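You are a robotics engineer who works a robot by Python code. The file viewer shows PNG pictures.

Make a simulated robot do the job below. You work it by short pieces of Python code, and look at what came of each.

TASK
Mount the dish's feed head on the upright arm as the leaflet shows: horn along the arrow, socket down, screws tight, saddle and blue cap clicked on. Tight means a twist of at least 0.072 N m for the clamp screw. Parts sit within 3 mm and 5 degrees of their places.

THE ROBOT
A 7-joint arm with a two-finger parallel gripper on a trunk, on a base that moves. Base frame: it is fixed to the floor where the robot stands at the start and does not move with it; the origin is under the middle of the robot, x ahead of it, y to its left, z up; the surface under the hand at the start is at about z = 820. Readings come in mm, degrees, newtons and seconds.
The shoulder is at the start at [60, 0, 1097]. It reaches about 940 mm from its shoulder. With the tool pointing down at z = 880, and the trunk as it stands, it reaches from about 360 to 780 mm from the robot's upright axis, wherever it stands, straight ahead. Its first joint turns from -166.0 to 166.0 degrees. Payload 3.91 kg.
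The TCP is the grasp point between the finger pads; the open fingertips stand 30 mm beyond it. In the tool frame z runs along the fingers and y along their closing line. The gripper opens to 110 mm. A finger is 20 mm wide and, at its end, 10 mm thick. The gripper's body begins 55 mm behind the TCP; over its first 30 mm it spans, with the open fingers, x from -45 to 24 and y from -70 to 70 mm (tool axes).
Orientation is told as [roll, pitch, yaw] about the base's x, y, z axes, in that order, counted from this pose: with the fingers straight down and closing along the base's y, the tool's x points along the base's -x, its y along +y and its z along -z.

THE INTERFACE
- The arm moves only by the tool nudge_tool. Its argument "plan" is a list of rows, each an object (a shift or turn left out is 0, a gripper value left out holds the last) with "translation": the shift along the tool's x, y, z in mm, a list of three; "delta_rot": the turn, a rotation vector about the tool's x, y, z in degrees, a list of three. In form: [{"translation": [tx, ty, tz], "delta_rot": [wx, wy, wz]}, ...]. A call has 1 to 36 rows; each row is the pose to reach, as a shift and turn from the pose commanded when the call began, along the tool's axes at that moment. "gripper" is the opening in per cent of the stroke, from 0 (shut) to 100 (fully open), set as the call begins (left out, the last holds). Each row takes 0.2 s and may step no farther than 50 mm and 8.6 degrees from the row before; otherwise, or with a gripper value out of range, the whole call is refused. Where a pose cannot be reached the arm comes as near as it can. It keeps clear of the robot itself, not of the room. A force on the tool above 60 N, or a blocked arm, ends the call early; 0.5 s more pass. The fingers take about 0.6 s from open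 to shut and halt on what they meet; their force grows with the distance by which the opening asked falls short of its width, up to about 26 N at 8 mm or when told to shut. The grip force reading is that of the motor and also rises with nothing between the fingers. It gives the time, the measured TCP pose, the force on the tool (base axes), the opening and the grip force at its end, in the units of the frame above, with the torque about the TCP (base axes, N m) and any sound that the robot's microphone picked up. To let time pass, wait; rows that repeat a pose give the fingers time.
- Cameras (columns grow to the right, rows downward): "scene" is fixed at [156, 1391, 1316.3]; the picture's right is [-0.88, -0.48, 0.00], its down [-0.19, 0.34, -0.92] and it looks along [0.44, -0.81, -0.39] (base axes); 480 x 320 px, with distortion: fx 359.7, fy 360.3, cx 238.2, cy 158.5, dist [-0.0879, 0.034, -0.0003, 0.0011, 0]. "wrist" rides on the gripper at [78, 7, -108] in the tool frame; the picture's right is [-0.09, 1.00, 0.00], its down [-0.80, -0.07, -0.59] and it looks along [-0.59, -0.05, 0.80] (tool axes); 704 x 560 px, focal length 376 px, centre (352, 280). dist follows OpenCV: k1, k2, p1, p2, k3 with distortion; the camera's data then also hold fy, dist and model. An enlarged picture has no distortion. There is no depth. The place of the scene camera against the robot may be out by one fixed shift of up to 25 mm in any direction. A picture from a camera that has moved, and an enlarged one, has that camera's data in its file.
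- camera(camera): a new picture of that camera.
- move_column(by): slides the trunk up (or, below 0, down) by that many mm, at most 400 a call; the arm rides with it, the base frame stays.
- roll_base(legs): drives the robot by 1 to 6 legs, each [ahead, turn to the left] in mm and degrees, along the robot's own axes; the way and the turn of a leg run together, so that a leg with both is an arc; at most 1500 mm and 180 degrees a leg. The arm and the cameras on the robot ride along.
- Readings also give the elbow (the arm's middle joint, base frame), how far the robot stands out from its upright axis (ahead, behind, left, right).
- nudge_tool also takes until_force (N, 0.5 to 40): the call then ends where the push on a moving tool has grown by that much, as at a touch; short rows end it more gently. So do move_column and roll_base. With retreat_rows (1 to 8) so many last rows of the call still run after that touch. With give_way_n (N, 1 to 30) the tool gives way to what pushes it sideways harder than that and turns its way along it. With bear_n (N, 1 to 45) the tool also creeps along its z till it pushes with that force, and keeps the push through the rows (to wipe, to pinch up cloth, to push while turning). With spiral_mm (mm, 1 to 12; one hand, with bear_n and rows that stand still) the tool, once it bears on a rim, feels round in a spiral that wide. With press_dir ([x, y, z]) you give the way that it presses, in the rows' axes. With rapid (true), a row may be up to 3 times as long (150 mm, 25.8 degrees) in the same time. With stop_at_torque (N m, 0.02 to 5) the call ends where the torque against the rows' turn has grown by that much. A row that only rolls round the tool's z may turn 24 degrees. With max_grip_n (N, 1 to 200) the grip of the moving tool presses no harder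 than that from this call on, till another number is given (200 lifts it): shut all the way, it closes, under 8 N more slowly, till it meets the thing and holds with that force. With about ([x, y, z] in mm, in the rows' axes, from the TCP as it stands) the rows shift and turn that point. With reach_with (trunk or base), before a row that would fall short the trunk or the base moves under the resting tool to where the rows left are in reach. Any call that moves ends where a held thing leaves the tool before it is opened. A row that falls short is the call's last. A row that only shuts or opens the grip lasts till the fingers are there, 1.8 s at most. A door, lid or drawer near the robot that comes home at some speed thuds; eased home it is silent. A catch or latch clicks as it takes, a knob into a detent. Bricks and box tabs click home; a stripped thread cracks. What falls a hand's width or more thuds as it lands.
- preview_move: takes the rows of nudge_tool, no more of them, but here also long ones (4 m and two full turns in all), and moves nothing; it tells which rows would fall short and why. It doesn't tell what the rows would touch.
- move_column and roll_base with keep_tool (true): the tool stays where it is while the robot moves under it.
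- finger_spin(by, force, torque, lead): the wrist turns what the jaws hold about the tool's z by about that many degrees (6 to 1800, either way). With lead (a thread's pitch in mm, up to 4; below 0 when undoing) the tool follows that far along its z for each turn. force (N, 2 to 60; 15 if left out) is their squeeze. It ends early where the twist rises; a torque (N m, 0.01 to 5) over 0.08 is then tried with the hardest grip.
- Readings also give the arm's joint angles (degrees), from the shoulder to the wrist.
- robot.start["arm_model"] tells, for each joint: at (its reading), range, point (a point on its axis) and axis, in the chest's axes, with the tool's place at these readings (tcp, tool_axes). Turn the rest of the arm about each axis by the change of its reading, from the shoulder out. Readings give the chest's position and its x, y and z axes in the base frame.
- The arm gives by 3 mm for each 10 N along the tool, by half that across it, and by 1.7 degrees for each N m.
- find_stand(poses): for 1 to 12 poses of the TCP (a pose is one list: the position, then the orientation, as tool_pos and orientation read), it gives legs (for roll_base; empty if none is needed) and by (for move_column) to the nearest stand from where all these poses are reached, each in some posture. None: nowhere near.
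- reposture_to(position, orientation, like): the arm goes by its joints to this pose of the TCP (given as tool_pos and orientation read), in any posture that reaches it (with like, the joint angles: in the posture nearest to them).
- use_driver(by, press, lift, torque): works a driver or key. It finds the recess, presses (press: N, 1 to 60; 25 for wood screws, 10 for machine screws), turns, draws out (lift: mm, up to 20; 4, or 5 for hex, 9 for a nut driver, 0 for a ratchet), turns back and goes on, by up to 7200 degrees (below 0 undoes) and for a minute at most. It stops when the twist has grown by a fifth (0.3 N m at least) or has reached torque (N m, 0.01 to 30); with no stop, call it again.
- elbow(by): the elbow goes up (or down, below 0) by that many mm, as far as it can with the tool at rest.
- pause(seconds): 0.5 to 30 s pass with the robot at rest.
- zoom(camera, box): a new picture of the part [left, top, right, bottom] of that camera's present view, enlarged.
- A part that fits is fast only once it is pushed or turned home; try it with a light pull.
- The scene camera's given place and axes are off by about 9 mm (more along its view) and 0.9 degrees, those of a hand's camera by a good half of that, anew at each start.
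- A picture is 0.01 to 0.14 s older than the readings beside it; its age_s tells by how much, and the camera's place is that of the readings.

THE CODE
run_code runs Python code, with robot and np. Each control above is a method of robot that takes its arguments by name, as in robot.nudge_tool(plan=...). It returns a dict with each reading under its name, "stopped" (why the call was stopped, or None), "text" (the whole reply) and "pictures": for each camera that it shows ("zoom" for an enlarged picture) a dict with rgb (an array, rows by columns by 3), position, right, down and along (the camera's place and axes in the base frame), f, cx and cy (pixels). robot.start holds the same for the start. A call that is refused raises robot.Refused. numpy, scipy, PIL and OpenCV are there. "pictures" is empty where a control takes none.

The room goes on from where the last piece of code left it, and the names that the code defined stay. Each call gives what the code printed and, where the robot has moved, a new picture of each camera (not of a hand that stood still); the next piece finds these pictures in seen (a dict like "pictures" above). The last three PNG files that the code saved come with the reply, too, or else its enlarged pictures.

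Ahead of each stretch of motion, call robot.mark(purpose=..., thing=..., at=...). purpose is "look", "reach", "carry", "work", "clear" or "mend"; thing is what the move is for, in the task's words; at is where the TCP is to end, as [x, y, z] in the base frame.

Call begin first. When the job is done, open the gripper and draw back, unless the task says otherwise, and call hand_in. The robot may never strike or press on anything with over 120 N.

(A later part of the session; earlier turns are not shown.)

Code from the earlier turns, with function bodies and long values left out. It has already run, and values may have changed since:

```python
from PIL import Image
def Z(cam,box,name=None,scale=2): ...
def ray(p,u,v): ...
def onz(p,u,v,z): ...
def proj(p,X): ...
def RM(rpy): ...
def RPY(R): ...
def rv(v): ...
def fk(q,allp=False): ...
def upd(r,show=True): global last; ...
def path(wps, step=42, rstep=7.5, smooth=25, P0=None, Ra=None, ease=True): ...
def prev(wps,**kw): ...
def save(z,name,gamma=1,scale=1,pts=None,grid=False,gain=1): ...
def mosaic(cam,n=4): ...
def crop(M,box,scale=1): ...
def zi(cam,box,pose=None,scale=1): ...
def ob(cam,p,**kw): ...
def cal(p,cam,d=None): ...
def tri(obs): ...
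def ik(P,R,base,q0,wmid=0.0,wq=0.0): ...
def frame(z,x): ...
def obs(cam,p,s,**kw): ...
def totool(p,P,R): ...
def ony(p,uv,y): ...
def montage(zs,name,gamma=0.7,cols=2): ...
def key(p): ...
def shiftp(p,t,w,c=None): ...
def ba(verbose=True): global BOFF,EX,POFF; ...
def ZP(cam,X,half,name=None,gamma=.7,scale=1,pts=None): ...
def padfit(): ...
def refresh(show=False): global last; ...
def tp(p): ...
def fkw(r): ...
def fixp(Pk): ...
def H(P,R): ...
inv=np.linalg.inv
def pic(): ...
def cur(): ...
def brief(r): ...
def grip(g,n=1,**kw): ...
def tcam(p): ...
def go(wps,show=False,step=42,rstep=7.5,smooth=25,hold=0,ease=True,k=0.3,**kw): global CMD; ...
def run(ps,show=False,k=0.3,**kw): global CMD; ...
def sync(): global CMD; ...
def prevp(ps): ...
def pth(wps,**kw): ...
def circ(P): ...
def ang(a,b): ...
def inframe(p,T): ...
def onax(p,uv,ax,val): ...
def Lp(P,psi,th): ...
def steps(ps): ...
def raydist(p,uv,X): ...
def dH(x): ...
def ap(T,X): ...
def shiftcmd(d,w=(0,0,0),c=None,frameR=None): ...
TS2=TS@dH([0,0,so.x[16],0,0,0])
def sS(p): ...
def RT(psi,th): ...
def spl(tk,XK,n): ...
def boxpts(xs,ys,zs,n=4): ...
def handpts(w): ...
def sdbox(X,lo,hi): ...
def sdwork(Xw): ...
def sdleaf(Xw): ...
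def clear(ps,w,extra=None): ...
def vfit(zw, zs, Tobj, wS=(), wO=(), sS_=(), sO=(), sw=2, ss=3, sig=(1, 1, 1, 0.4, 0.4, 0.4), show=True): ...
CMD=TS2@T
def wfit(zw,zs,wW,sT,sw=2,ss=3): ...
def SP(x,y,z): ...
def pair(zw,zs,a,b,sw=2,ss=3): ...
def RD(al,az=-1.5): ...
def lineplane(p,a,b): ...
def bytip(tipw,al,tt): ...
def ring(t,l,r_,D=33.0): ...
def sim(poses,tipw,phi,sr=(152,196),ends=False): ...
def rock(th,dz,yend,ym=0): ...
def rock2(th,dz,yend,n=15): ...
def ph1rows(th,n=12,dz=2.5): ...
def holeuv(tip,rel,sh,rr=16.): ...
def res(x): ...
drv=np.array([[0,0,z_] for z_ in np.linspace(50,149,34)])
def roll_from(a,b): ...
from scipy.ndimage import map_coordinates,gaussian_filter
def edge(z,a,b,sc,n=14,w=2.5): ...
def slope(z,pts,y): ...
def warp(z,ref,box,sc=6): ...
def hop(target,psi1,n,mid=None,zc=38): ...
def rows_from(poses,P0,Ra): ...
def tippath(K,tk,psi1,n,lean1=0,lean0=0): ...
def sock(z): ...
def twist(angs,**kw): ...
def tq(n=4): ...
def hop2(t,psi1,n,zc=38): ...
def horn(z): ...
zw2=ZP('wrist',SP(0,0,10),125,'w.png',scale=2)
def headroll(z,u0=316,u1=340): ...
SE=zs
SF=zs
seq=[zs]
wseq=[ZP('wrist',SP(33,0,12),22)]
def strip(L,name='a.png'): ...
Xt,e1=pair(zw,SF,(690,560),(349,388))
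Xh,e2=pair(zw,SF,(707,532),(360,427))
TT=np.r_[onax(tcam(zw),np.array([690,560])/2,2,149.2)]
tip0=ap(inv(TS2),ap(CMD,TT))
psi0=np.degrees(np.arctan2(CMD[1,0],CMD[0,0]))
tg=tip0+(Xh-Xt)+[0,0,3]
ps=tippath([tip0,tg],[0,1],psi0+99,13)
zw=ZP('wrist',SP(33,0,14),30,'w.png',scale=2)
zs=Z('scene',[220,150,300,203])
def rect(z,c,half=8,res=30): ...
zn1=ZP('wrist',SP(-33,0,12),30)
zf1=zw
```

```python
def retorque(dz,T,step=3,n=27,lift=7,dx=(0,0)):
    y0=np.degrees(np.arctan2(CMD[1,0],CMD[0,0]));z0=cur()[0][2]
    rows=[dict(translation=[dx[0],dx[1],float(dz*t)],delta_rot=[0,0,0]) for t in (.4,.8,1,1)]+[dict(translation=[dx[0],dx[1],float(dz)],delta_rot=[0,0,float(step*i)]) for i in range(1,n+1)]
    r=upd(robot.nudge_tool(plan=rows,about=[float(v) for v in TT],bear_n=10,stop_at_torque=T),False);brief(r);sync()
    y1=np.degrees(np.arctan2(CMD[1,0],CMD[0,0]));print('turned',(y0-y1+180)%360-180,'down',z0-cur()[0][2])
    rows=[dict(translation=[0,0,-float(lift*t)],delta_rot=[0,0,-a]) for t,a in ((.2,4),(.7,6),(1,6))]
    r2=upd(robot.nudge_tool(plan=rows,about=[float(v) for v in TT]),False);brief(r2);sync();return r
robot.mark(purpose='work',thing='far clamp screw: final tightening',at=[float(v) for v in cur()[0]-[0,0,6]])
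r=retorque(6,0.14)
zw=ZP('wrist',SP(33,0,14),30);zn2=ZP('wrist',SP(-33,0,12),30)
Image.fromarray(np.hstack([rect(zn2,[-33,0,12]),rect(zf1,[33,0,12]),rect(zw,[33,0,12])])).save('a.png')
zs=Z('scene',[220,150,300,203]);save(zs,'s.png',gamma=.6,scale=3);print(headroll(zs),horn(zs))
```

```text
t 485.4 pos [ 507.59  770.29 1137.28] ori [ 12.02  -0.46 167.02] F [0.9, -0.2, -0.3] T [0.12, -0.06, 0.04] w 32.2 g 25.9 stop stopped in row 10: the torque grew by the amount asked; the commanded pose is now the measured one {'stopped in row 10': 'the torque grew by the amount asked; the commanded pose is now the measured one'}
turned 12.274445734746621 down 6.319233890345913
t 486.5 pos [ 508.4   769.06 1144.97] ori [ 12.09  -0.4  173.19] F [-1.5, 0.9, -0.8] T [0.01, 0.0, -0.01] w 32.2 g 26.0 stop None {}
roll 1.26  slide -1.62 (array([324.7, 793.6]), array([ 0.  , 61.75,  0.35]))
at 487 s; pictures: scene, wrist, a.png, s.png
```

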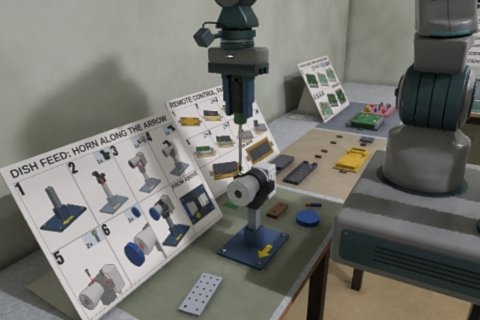

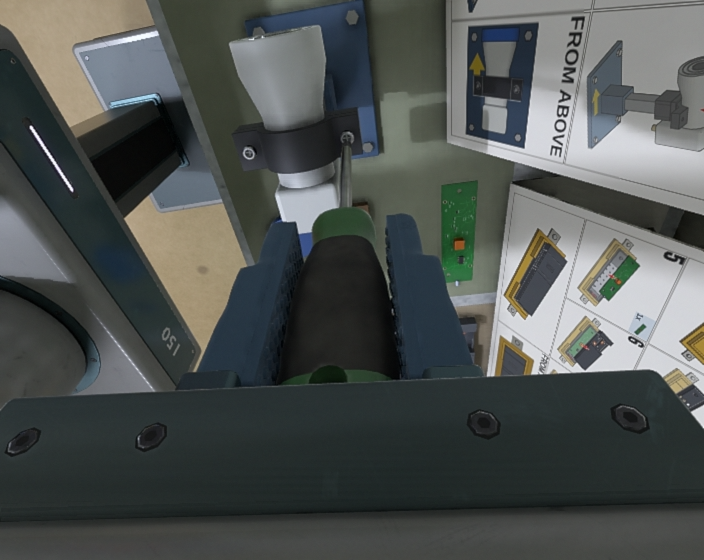

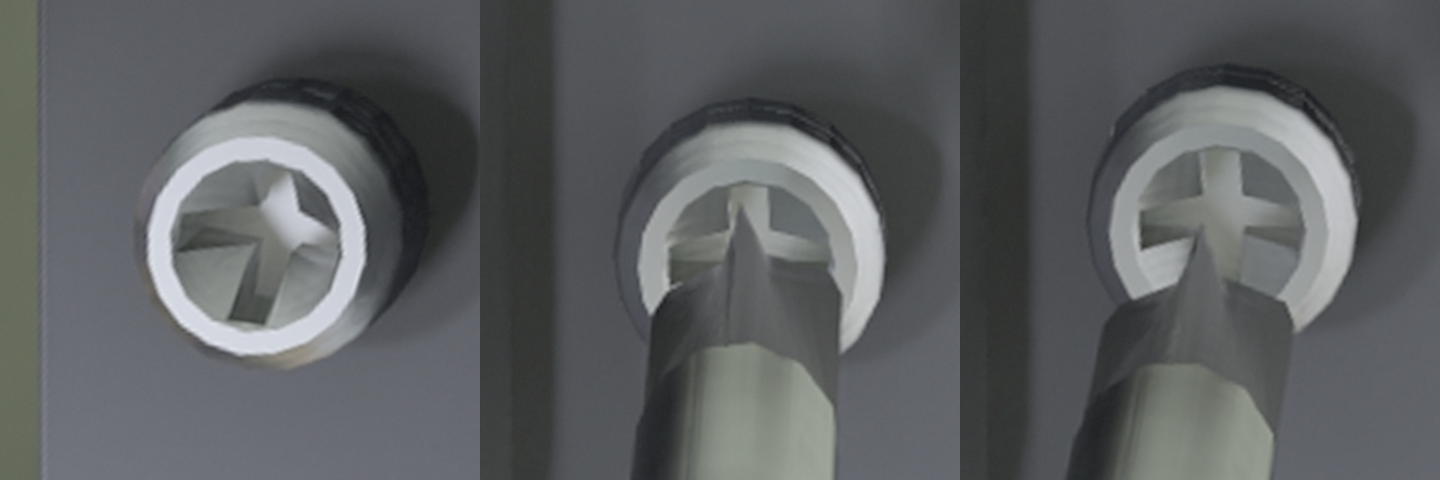

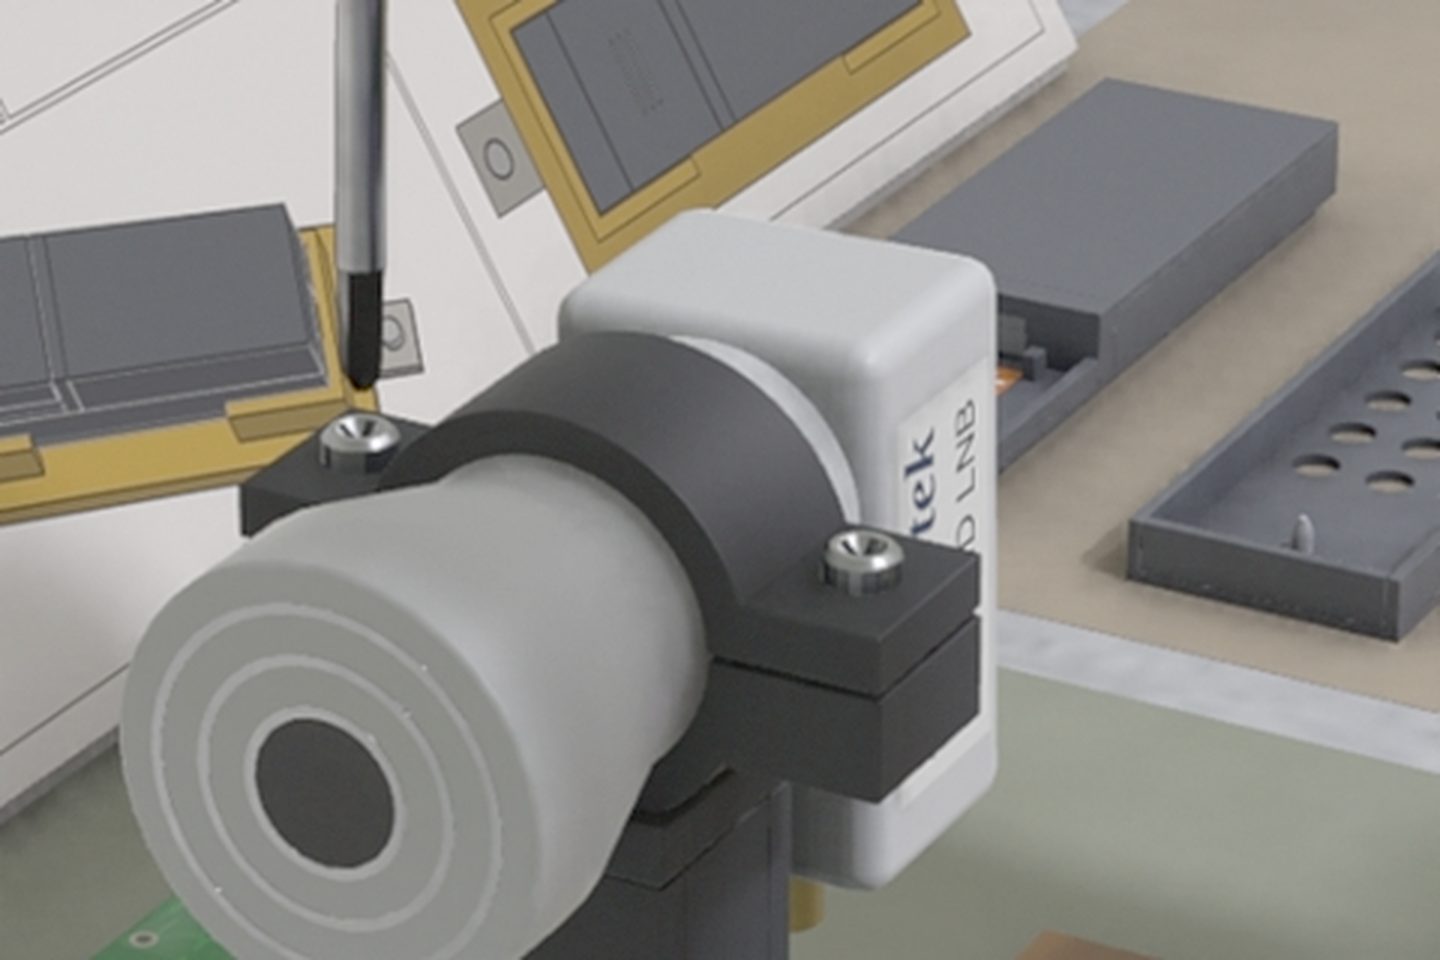

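```python
SG=zs
save(zw,'w.png',gamma=.7,scale=1)
sync();tip0=ap(inv(TS2),ap(CMD,TT));psi0=np.degrees(np.arctan2(CMD[1,0],CMD[0,0]));print(tip0,psi0)
TT=np.array([1.5,0.1,149.2])
ps=hop([-33,0,16],167,14);print(steps(ps));clear(ps,33,drv)
robot.mark(purpose='carry',thing='screwdriver to the near clamp screw',at=[float(v) for v in ps[-1][0]])
r=run(ps)
zw=ZP('wrist',SP(-33,0,14),30,'w.png',scale=2)
zs=Z('scene',[220,150,300,203]);save(zs,'s.png',gamma=.6,scale=3);print(headroll(zs),horn(zs))
```

```text
[34.16  0.26 16.72] 82.84000757102424
(np.float64(11.59495762790021), np.float64(6.473845571459694))
clearance work/leaflet/table [ 10.54 165.6  174.87] [13  0 13]
t 490.7 pos [ 442.34  775.09 1143.68] ori [  11.7    0.1 -102.8] F [0.9, 0.1, -1.0] T [0.01, 0.0, -0.03] w 32.2 g 25.8 stop None {}
  q [-102.3, -16.2, -70.0, 135.0, -19.0, 52.4, 56.2] elbow [217.6, 576.0, 1534.9] chest z 1166.2
roll 1.20  slide -1.61 (array([325. , 792.9]), array([ 0.  , 61.69,  0.4 ]))
at 491 s; pictures: scene, wrist, w.png, s.png
```

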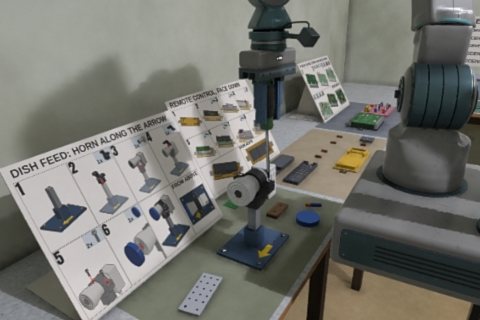

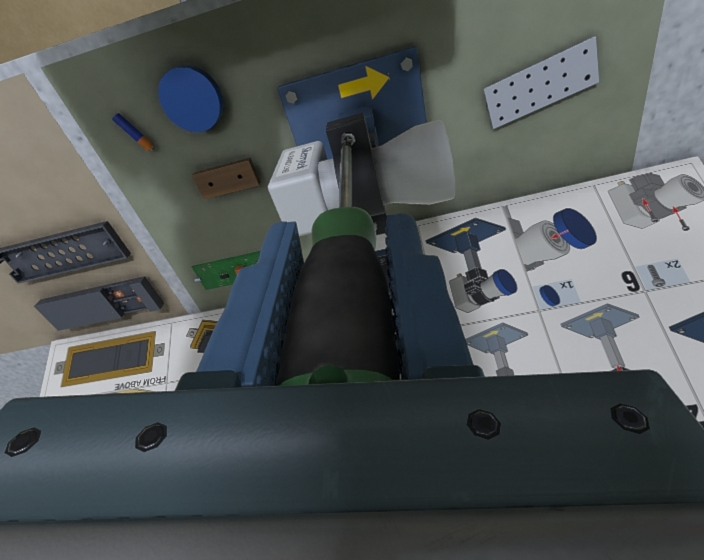

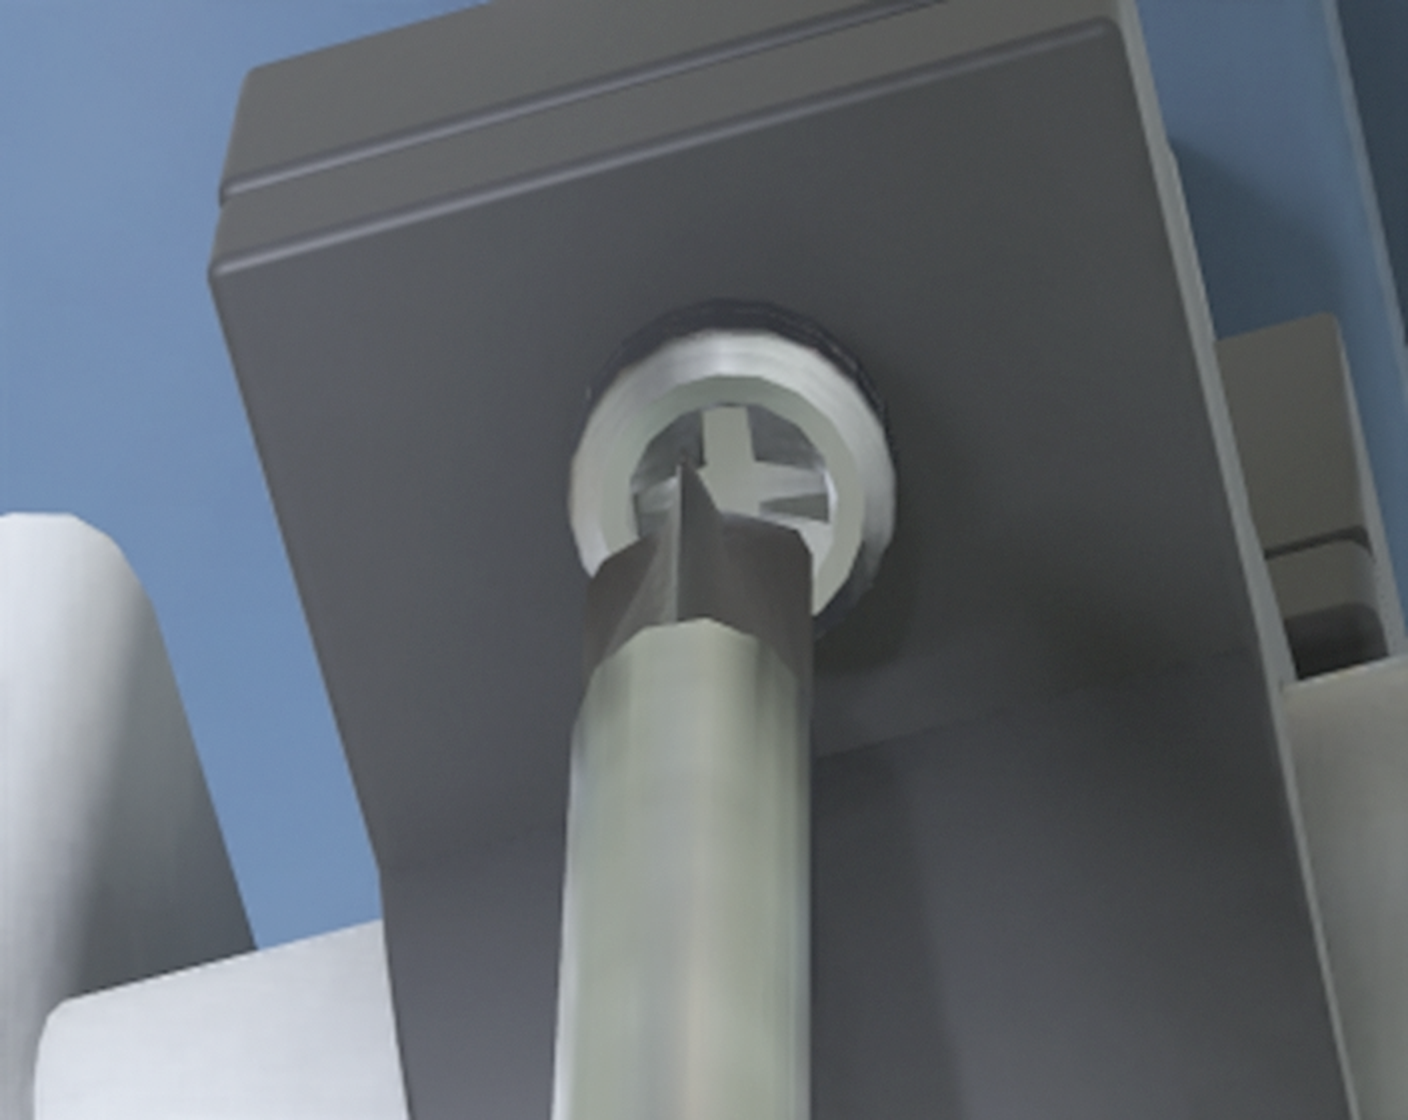

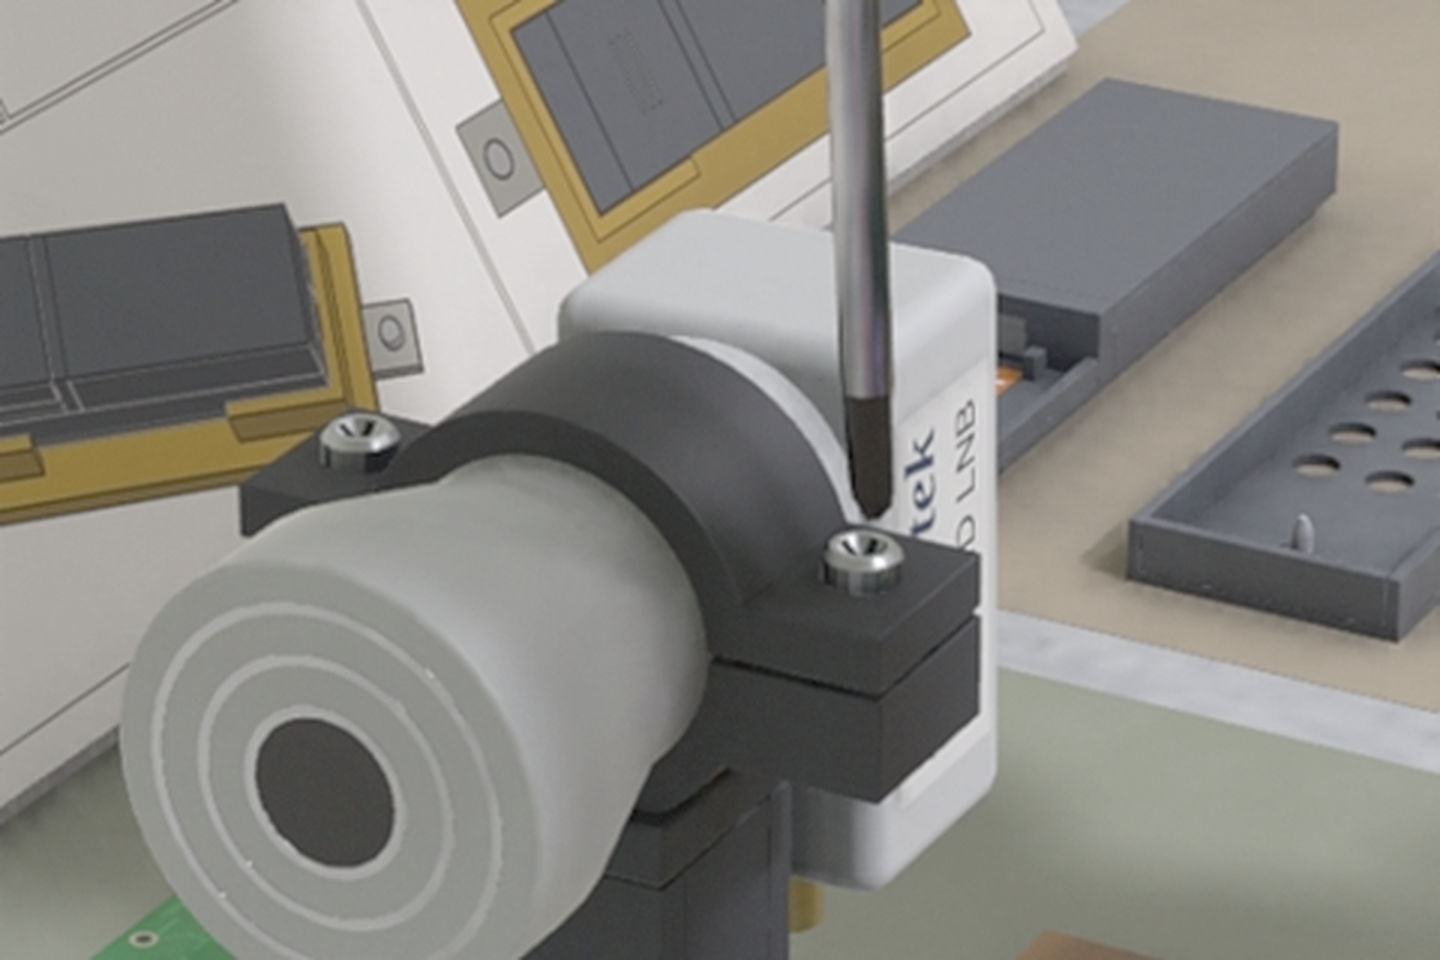

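```python
Xt,e1=pair(zw,zs,(702,548),(875,514));Xh,e2=pair(zw,zs,(733,505),(863,543));print(Xt-Xh,e1,e2);zn3=zw
WCAP=robot.camera(camera='wrist')['pictures']['wrist'];zcap=ZP('wrist',[399.5,620,833],60)
TT=np.r_[onax(tcam(zw),np.array([702,548])/2,2,149.2)];print(TT)
sync();d=CMD[:3,:3].T@TS2[:3,:3]@(Xh-Xt);print(d)
robot.mark(purpose='work',thing='near clamp screw: final tightening',at=[float(v) for v in cur()[0]-[0,0,6]])
r=retorque(d[2]+3,0.14,dx=(float(d[0]),float(d[1])))
zw=ZP('wrist',SP(-33,0,14),30)
Image.fromarray(np.hstack([rect(zn3,[-33,0,12]),rect(zw,[-33,0,12])])).save('a.png')
zs=Z('scene',[220,150,300,203]);save(zs,'s.png',gamma=.6,scale=3);print(headroll(zs),horn(zs))
```

```text
[-0.49 -0.95  3.44] [-0.11  0.35 -0.06] [ 0.02 -0.07  0.01]
[  1.44  -0.61 149.2 ]
[-0.34  1.01  3.44]
t 497.4 pos [ 440.24  773.14 1137.14] ori [ 12.05   0.11 176.44] F [0.0, -0.9, 8.8] T [-0.22, -0.01, 0.03] w 32.2 g 25.9 stop None {}
turned 80.77988916340286 down 6.524687729023526
t 498.7 pos [ 440.23  771.99 1139.98] ori [  11.7     0.02 -177.7 ] F [-0.7, -1.1, -1.1] T [0.01, -0.03, -0.01] w 32.2 g 25.7 stop None {}
roll -1.36  slide -2.05 (array([330.1, 790.5]), array([ 0.  , 60.64,  0.21]))
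at 500 s; pictures: scene, wrist, a.png, s.png
```

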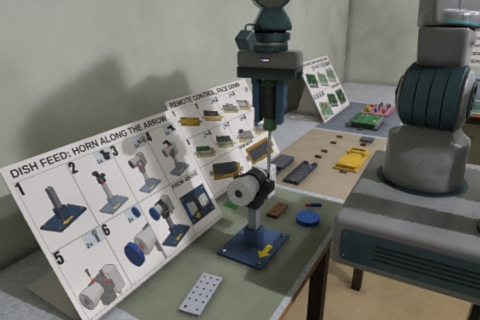

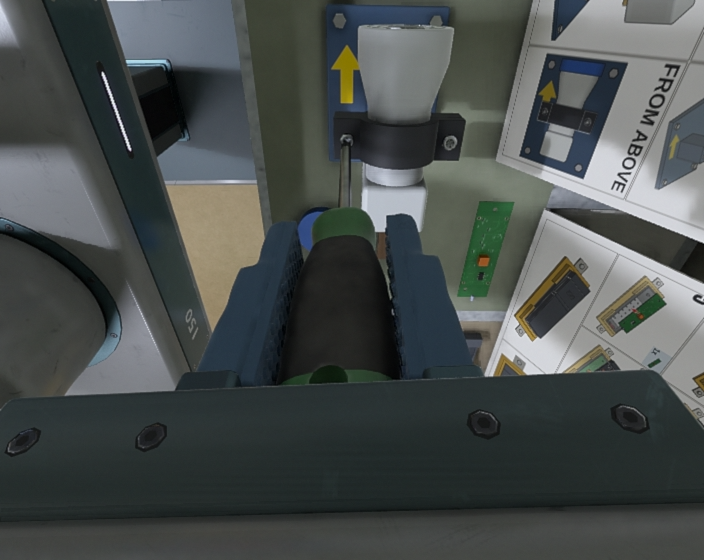

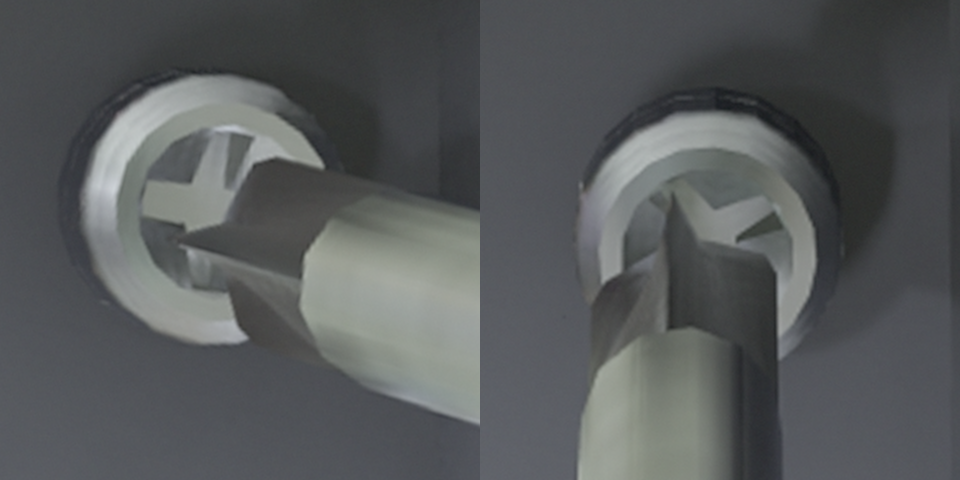

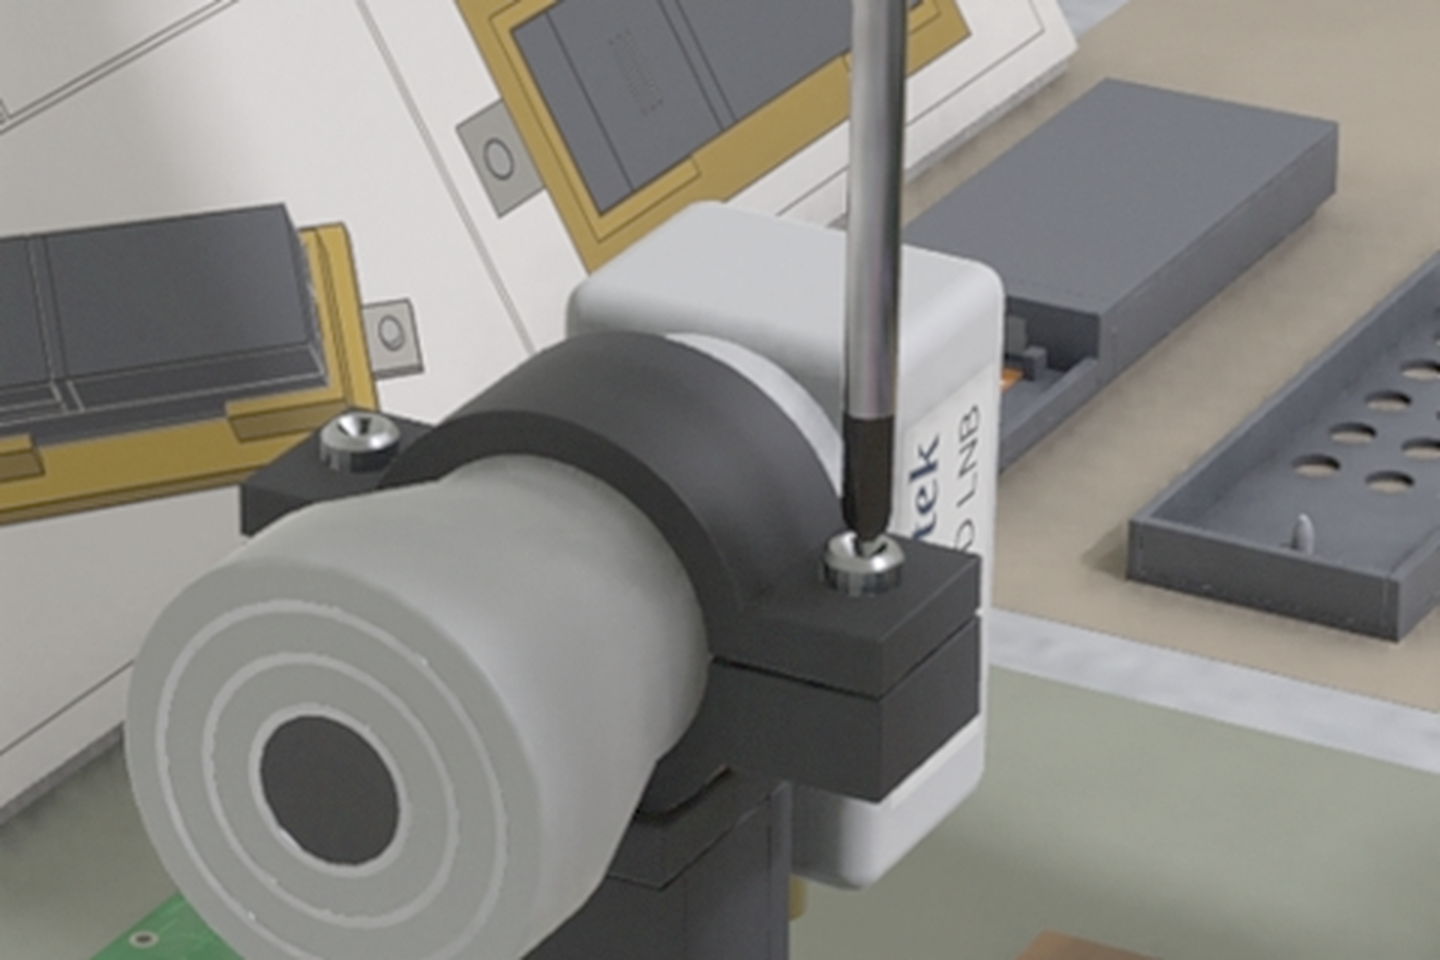

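```python
SH=zs;zn4=zw
zf=ZP('wrist',SP(33,0,12),30);zn=ZP('wrist',SP(-33,0,14),30)
Image.fromarray(np.hstack([rect(zn4,[-33,0,12]),rect(zn,[-33,0,12]),rect(zf,[33,0,12])])).save('w.png')
zs=Z('scene',[220,150,300,203]);print(headroll(zs),horn(zs));strip([SE,SF,SG,SH,zs])
```

```text
roll -1.38  slide -2.14 (array([329.6, 790. ]), array([ 0.  , 60.74,  0.32]))
at 501 s; pictures: w.png, a.png
```

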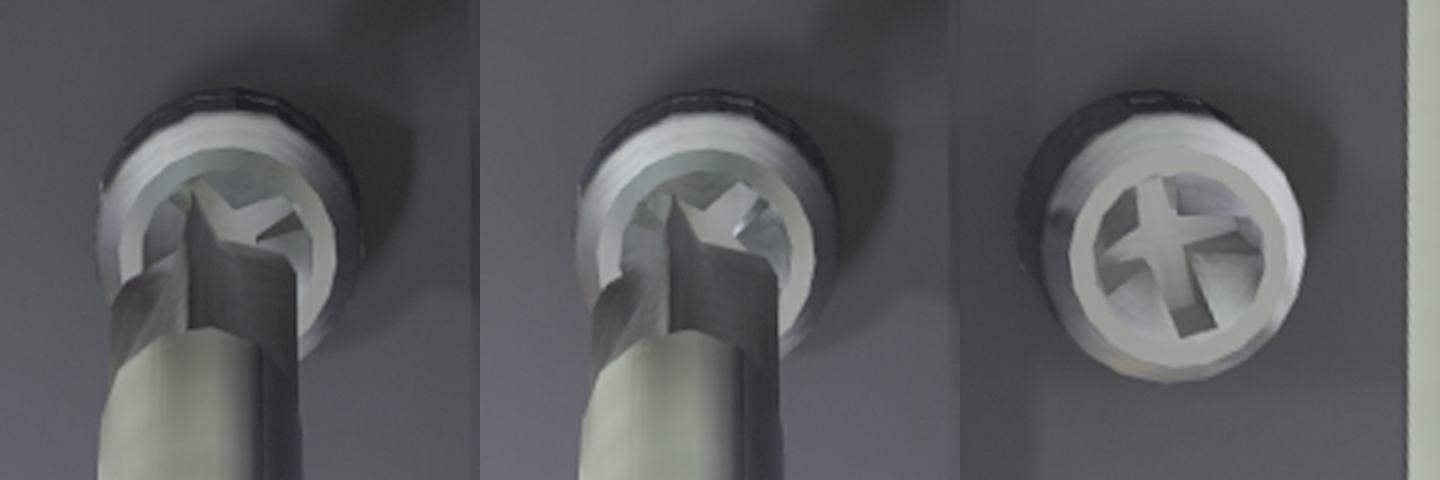

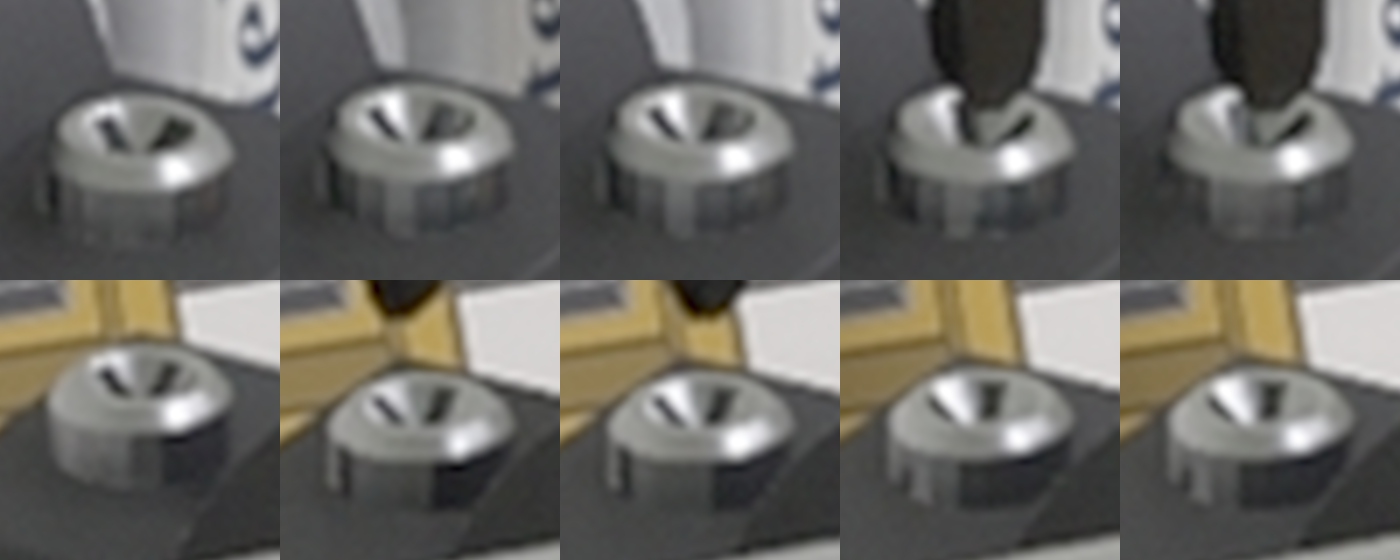

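```python
save(zn,'w.png',gamma=.7,scale=2);save(zs,'s.png',gamma=.6,scale=3)
zn5=ZP('wrist',SP(-33,0,14),30);zf5=ZP('wrist',SP(33,0,12),30)
Image.fromarray(np.hstack([rect(zn,[-33,0,12]),rect(zn5,[-33,0,12]),rect(zf5,[33,0,12])])).save('a.png')
```

```text
at 501 s; pictures: w.png, s.png, a.png
```

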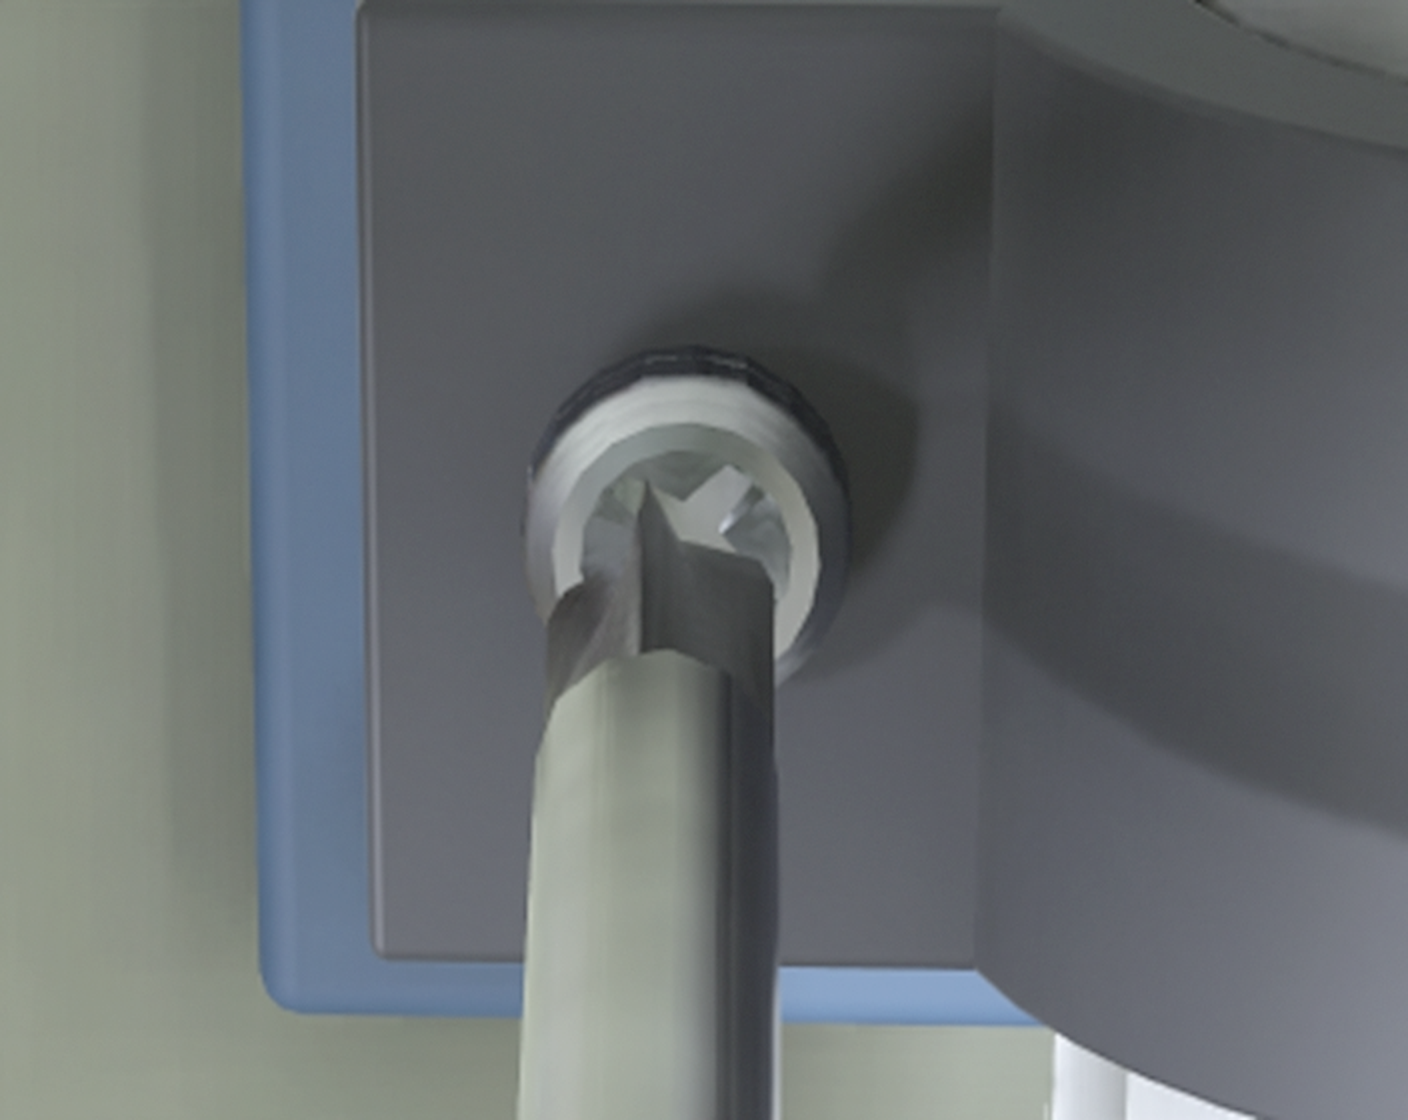

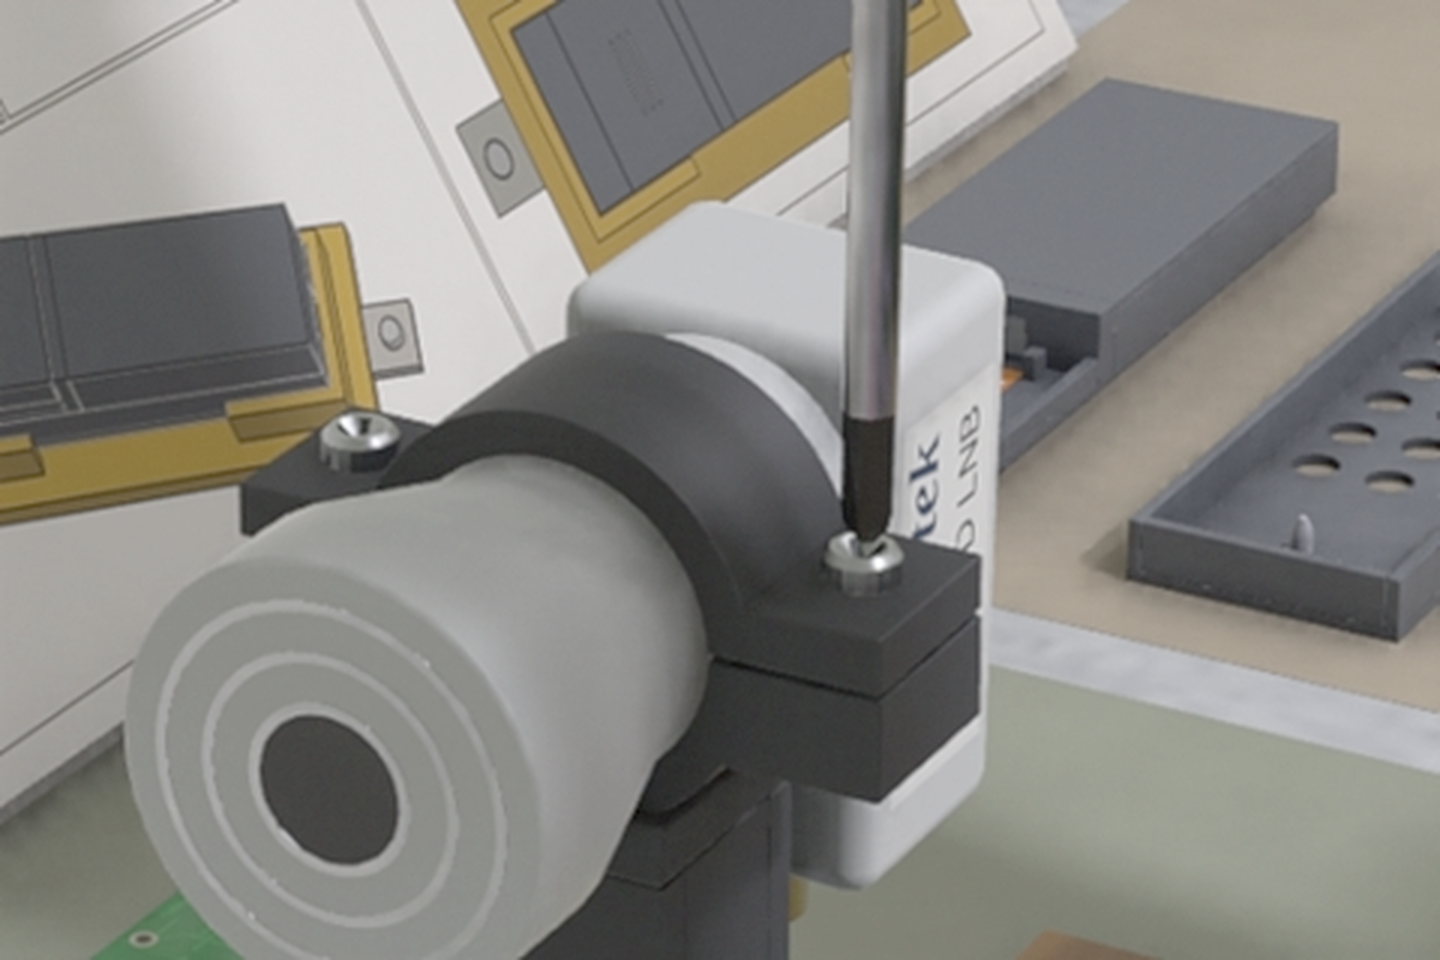

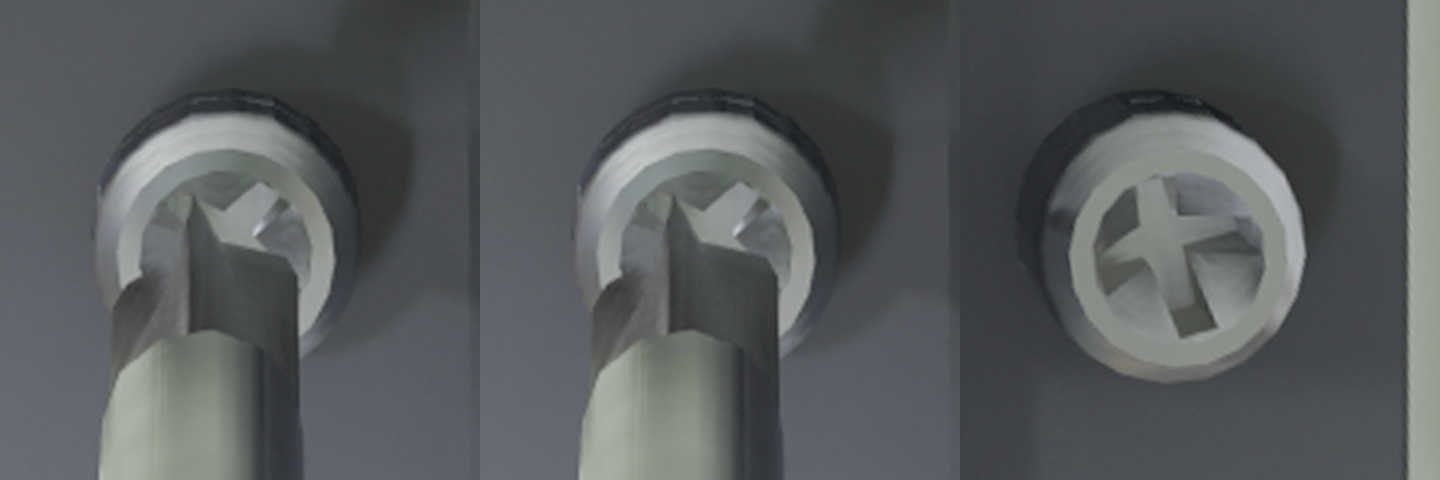

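```python
Xt,e1=pair(zn,zs,(665,574),(869,537));Xh,e2=pair(zn,zs,(686,552),(863,544));print(Xt-Xh,e1,e2)
TT=np.r_[onax(tcam(zn),np.array([665,574])/2,2,149.2)];print(TT)
sync();tip0=ap(inv(TS2),ap(CMD,TT));psi0=np.degrees(np.arctan2(CMD[1,0],CMD[0,0]));print(tip0,psi0)
tg=tip0+(Xh-Xt)+[0,0,3]
ps=tippath([tip0,tg+[0,0,1],tg],[0,.2,1],223,17);print(steps(ps))
robot.mark(purpose='work',thing='near clamp screw: final tightening',at=[float(v) for v in ps[-1][0]])
r=run(ps)
zw=ZP('wrist',SP(-33,0,14),30,'w.png',scale=2)
zs=Z('scene',[220,150,300,203]);save(zs,'s.png',gamma=.6,scale=3);print(headroll(zs),horn(zs))
```

```text
[-0.56 -0.34  0.86] [ 0.1  -0.16  0.04] [ 0.11 -0.16  0.05]
[  1.39  -0.84 149.2 ]
[-34.05  -1.    11.88] 91.95885888474642
(np.float64(1.5725729215995576), np.float64(8.190071319703367))
t 504.5 pos [ 441.84  779.89 1143.29] ori [ 11.7   -0.06 -46.53] F [-1.1, 0.7, -0.7] T [-0.04, -0.02, 0.02] w 32.2 g 25.7 stop None {}
  q [-112.2, -25.2, -73.6, 134.7, -29.2, 56.7, 12.3] elbow [251.2, 532.4, 1513.8] chest z 1166.6
roll -1.38  slide -2.14 (array([329.5, 790.6]), array([ 0.  , 60.77,  0.26]))
at 505 s; pictures: scene, wrist, w.png, s.png
```

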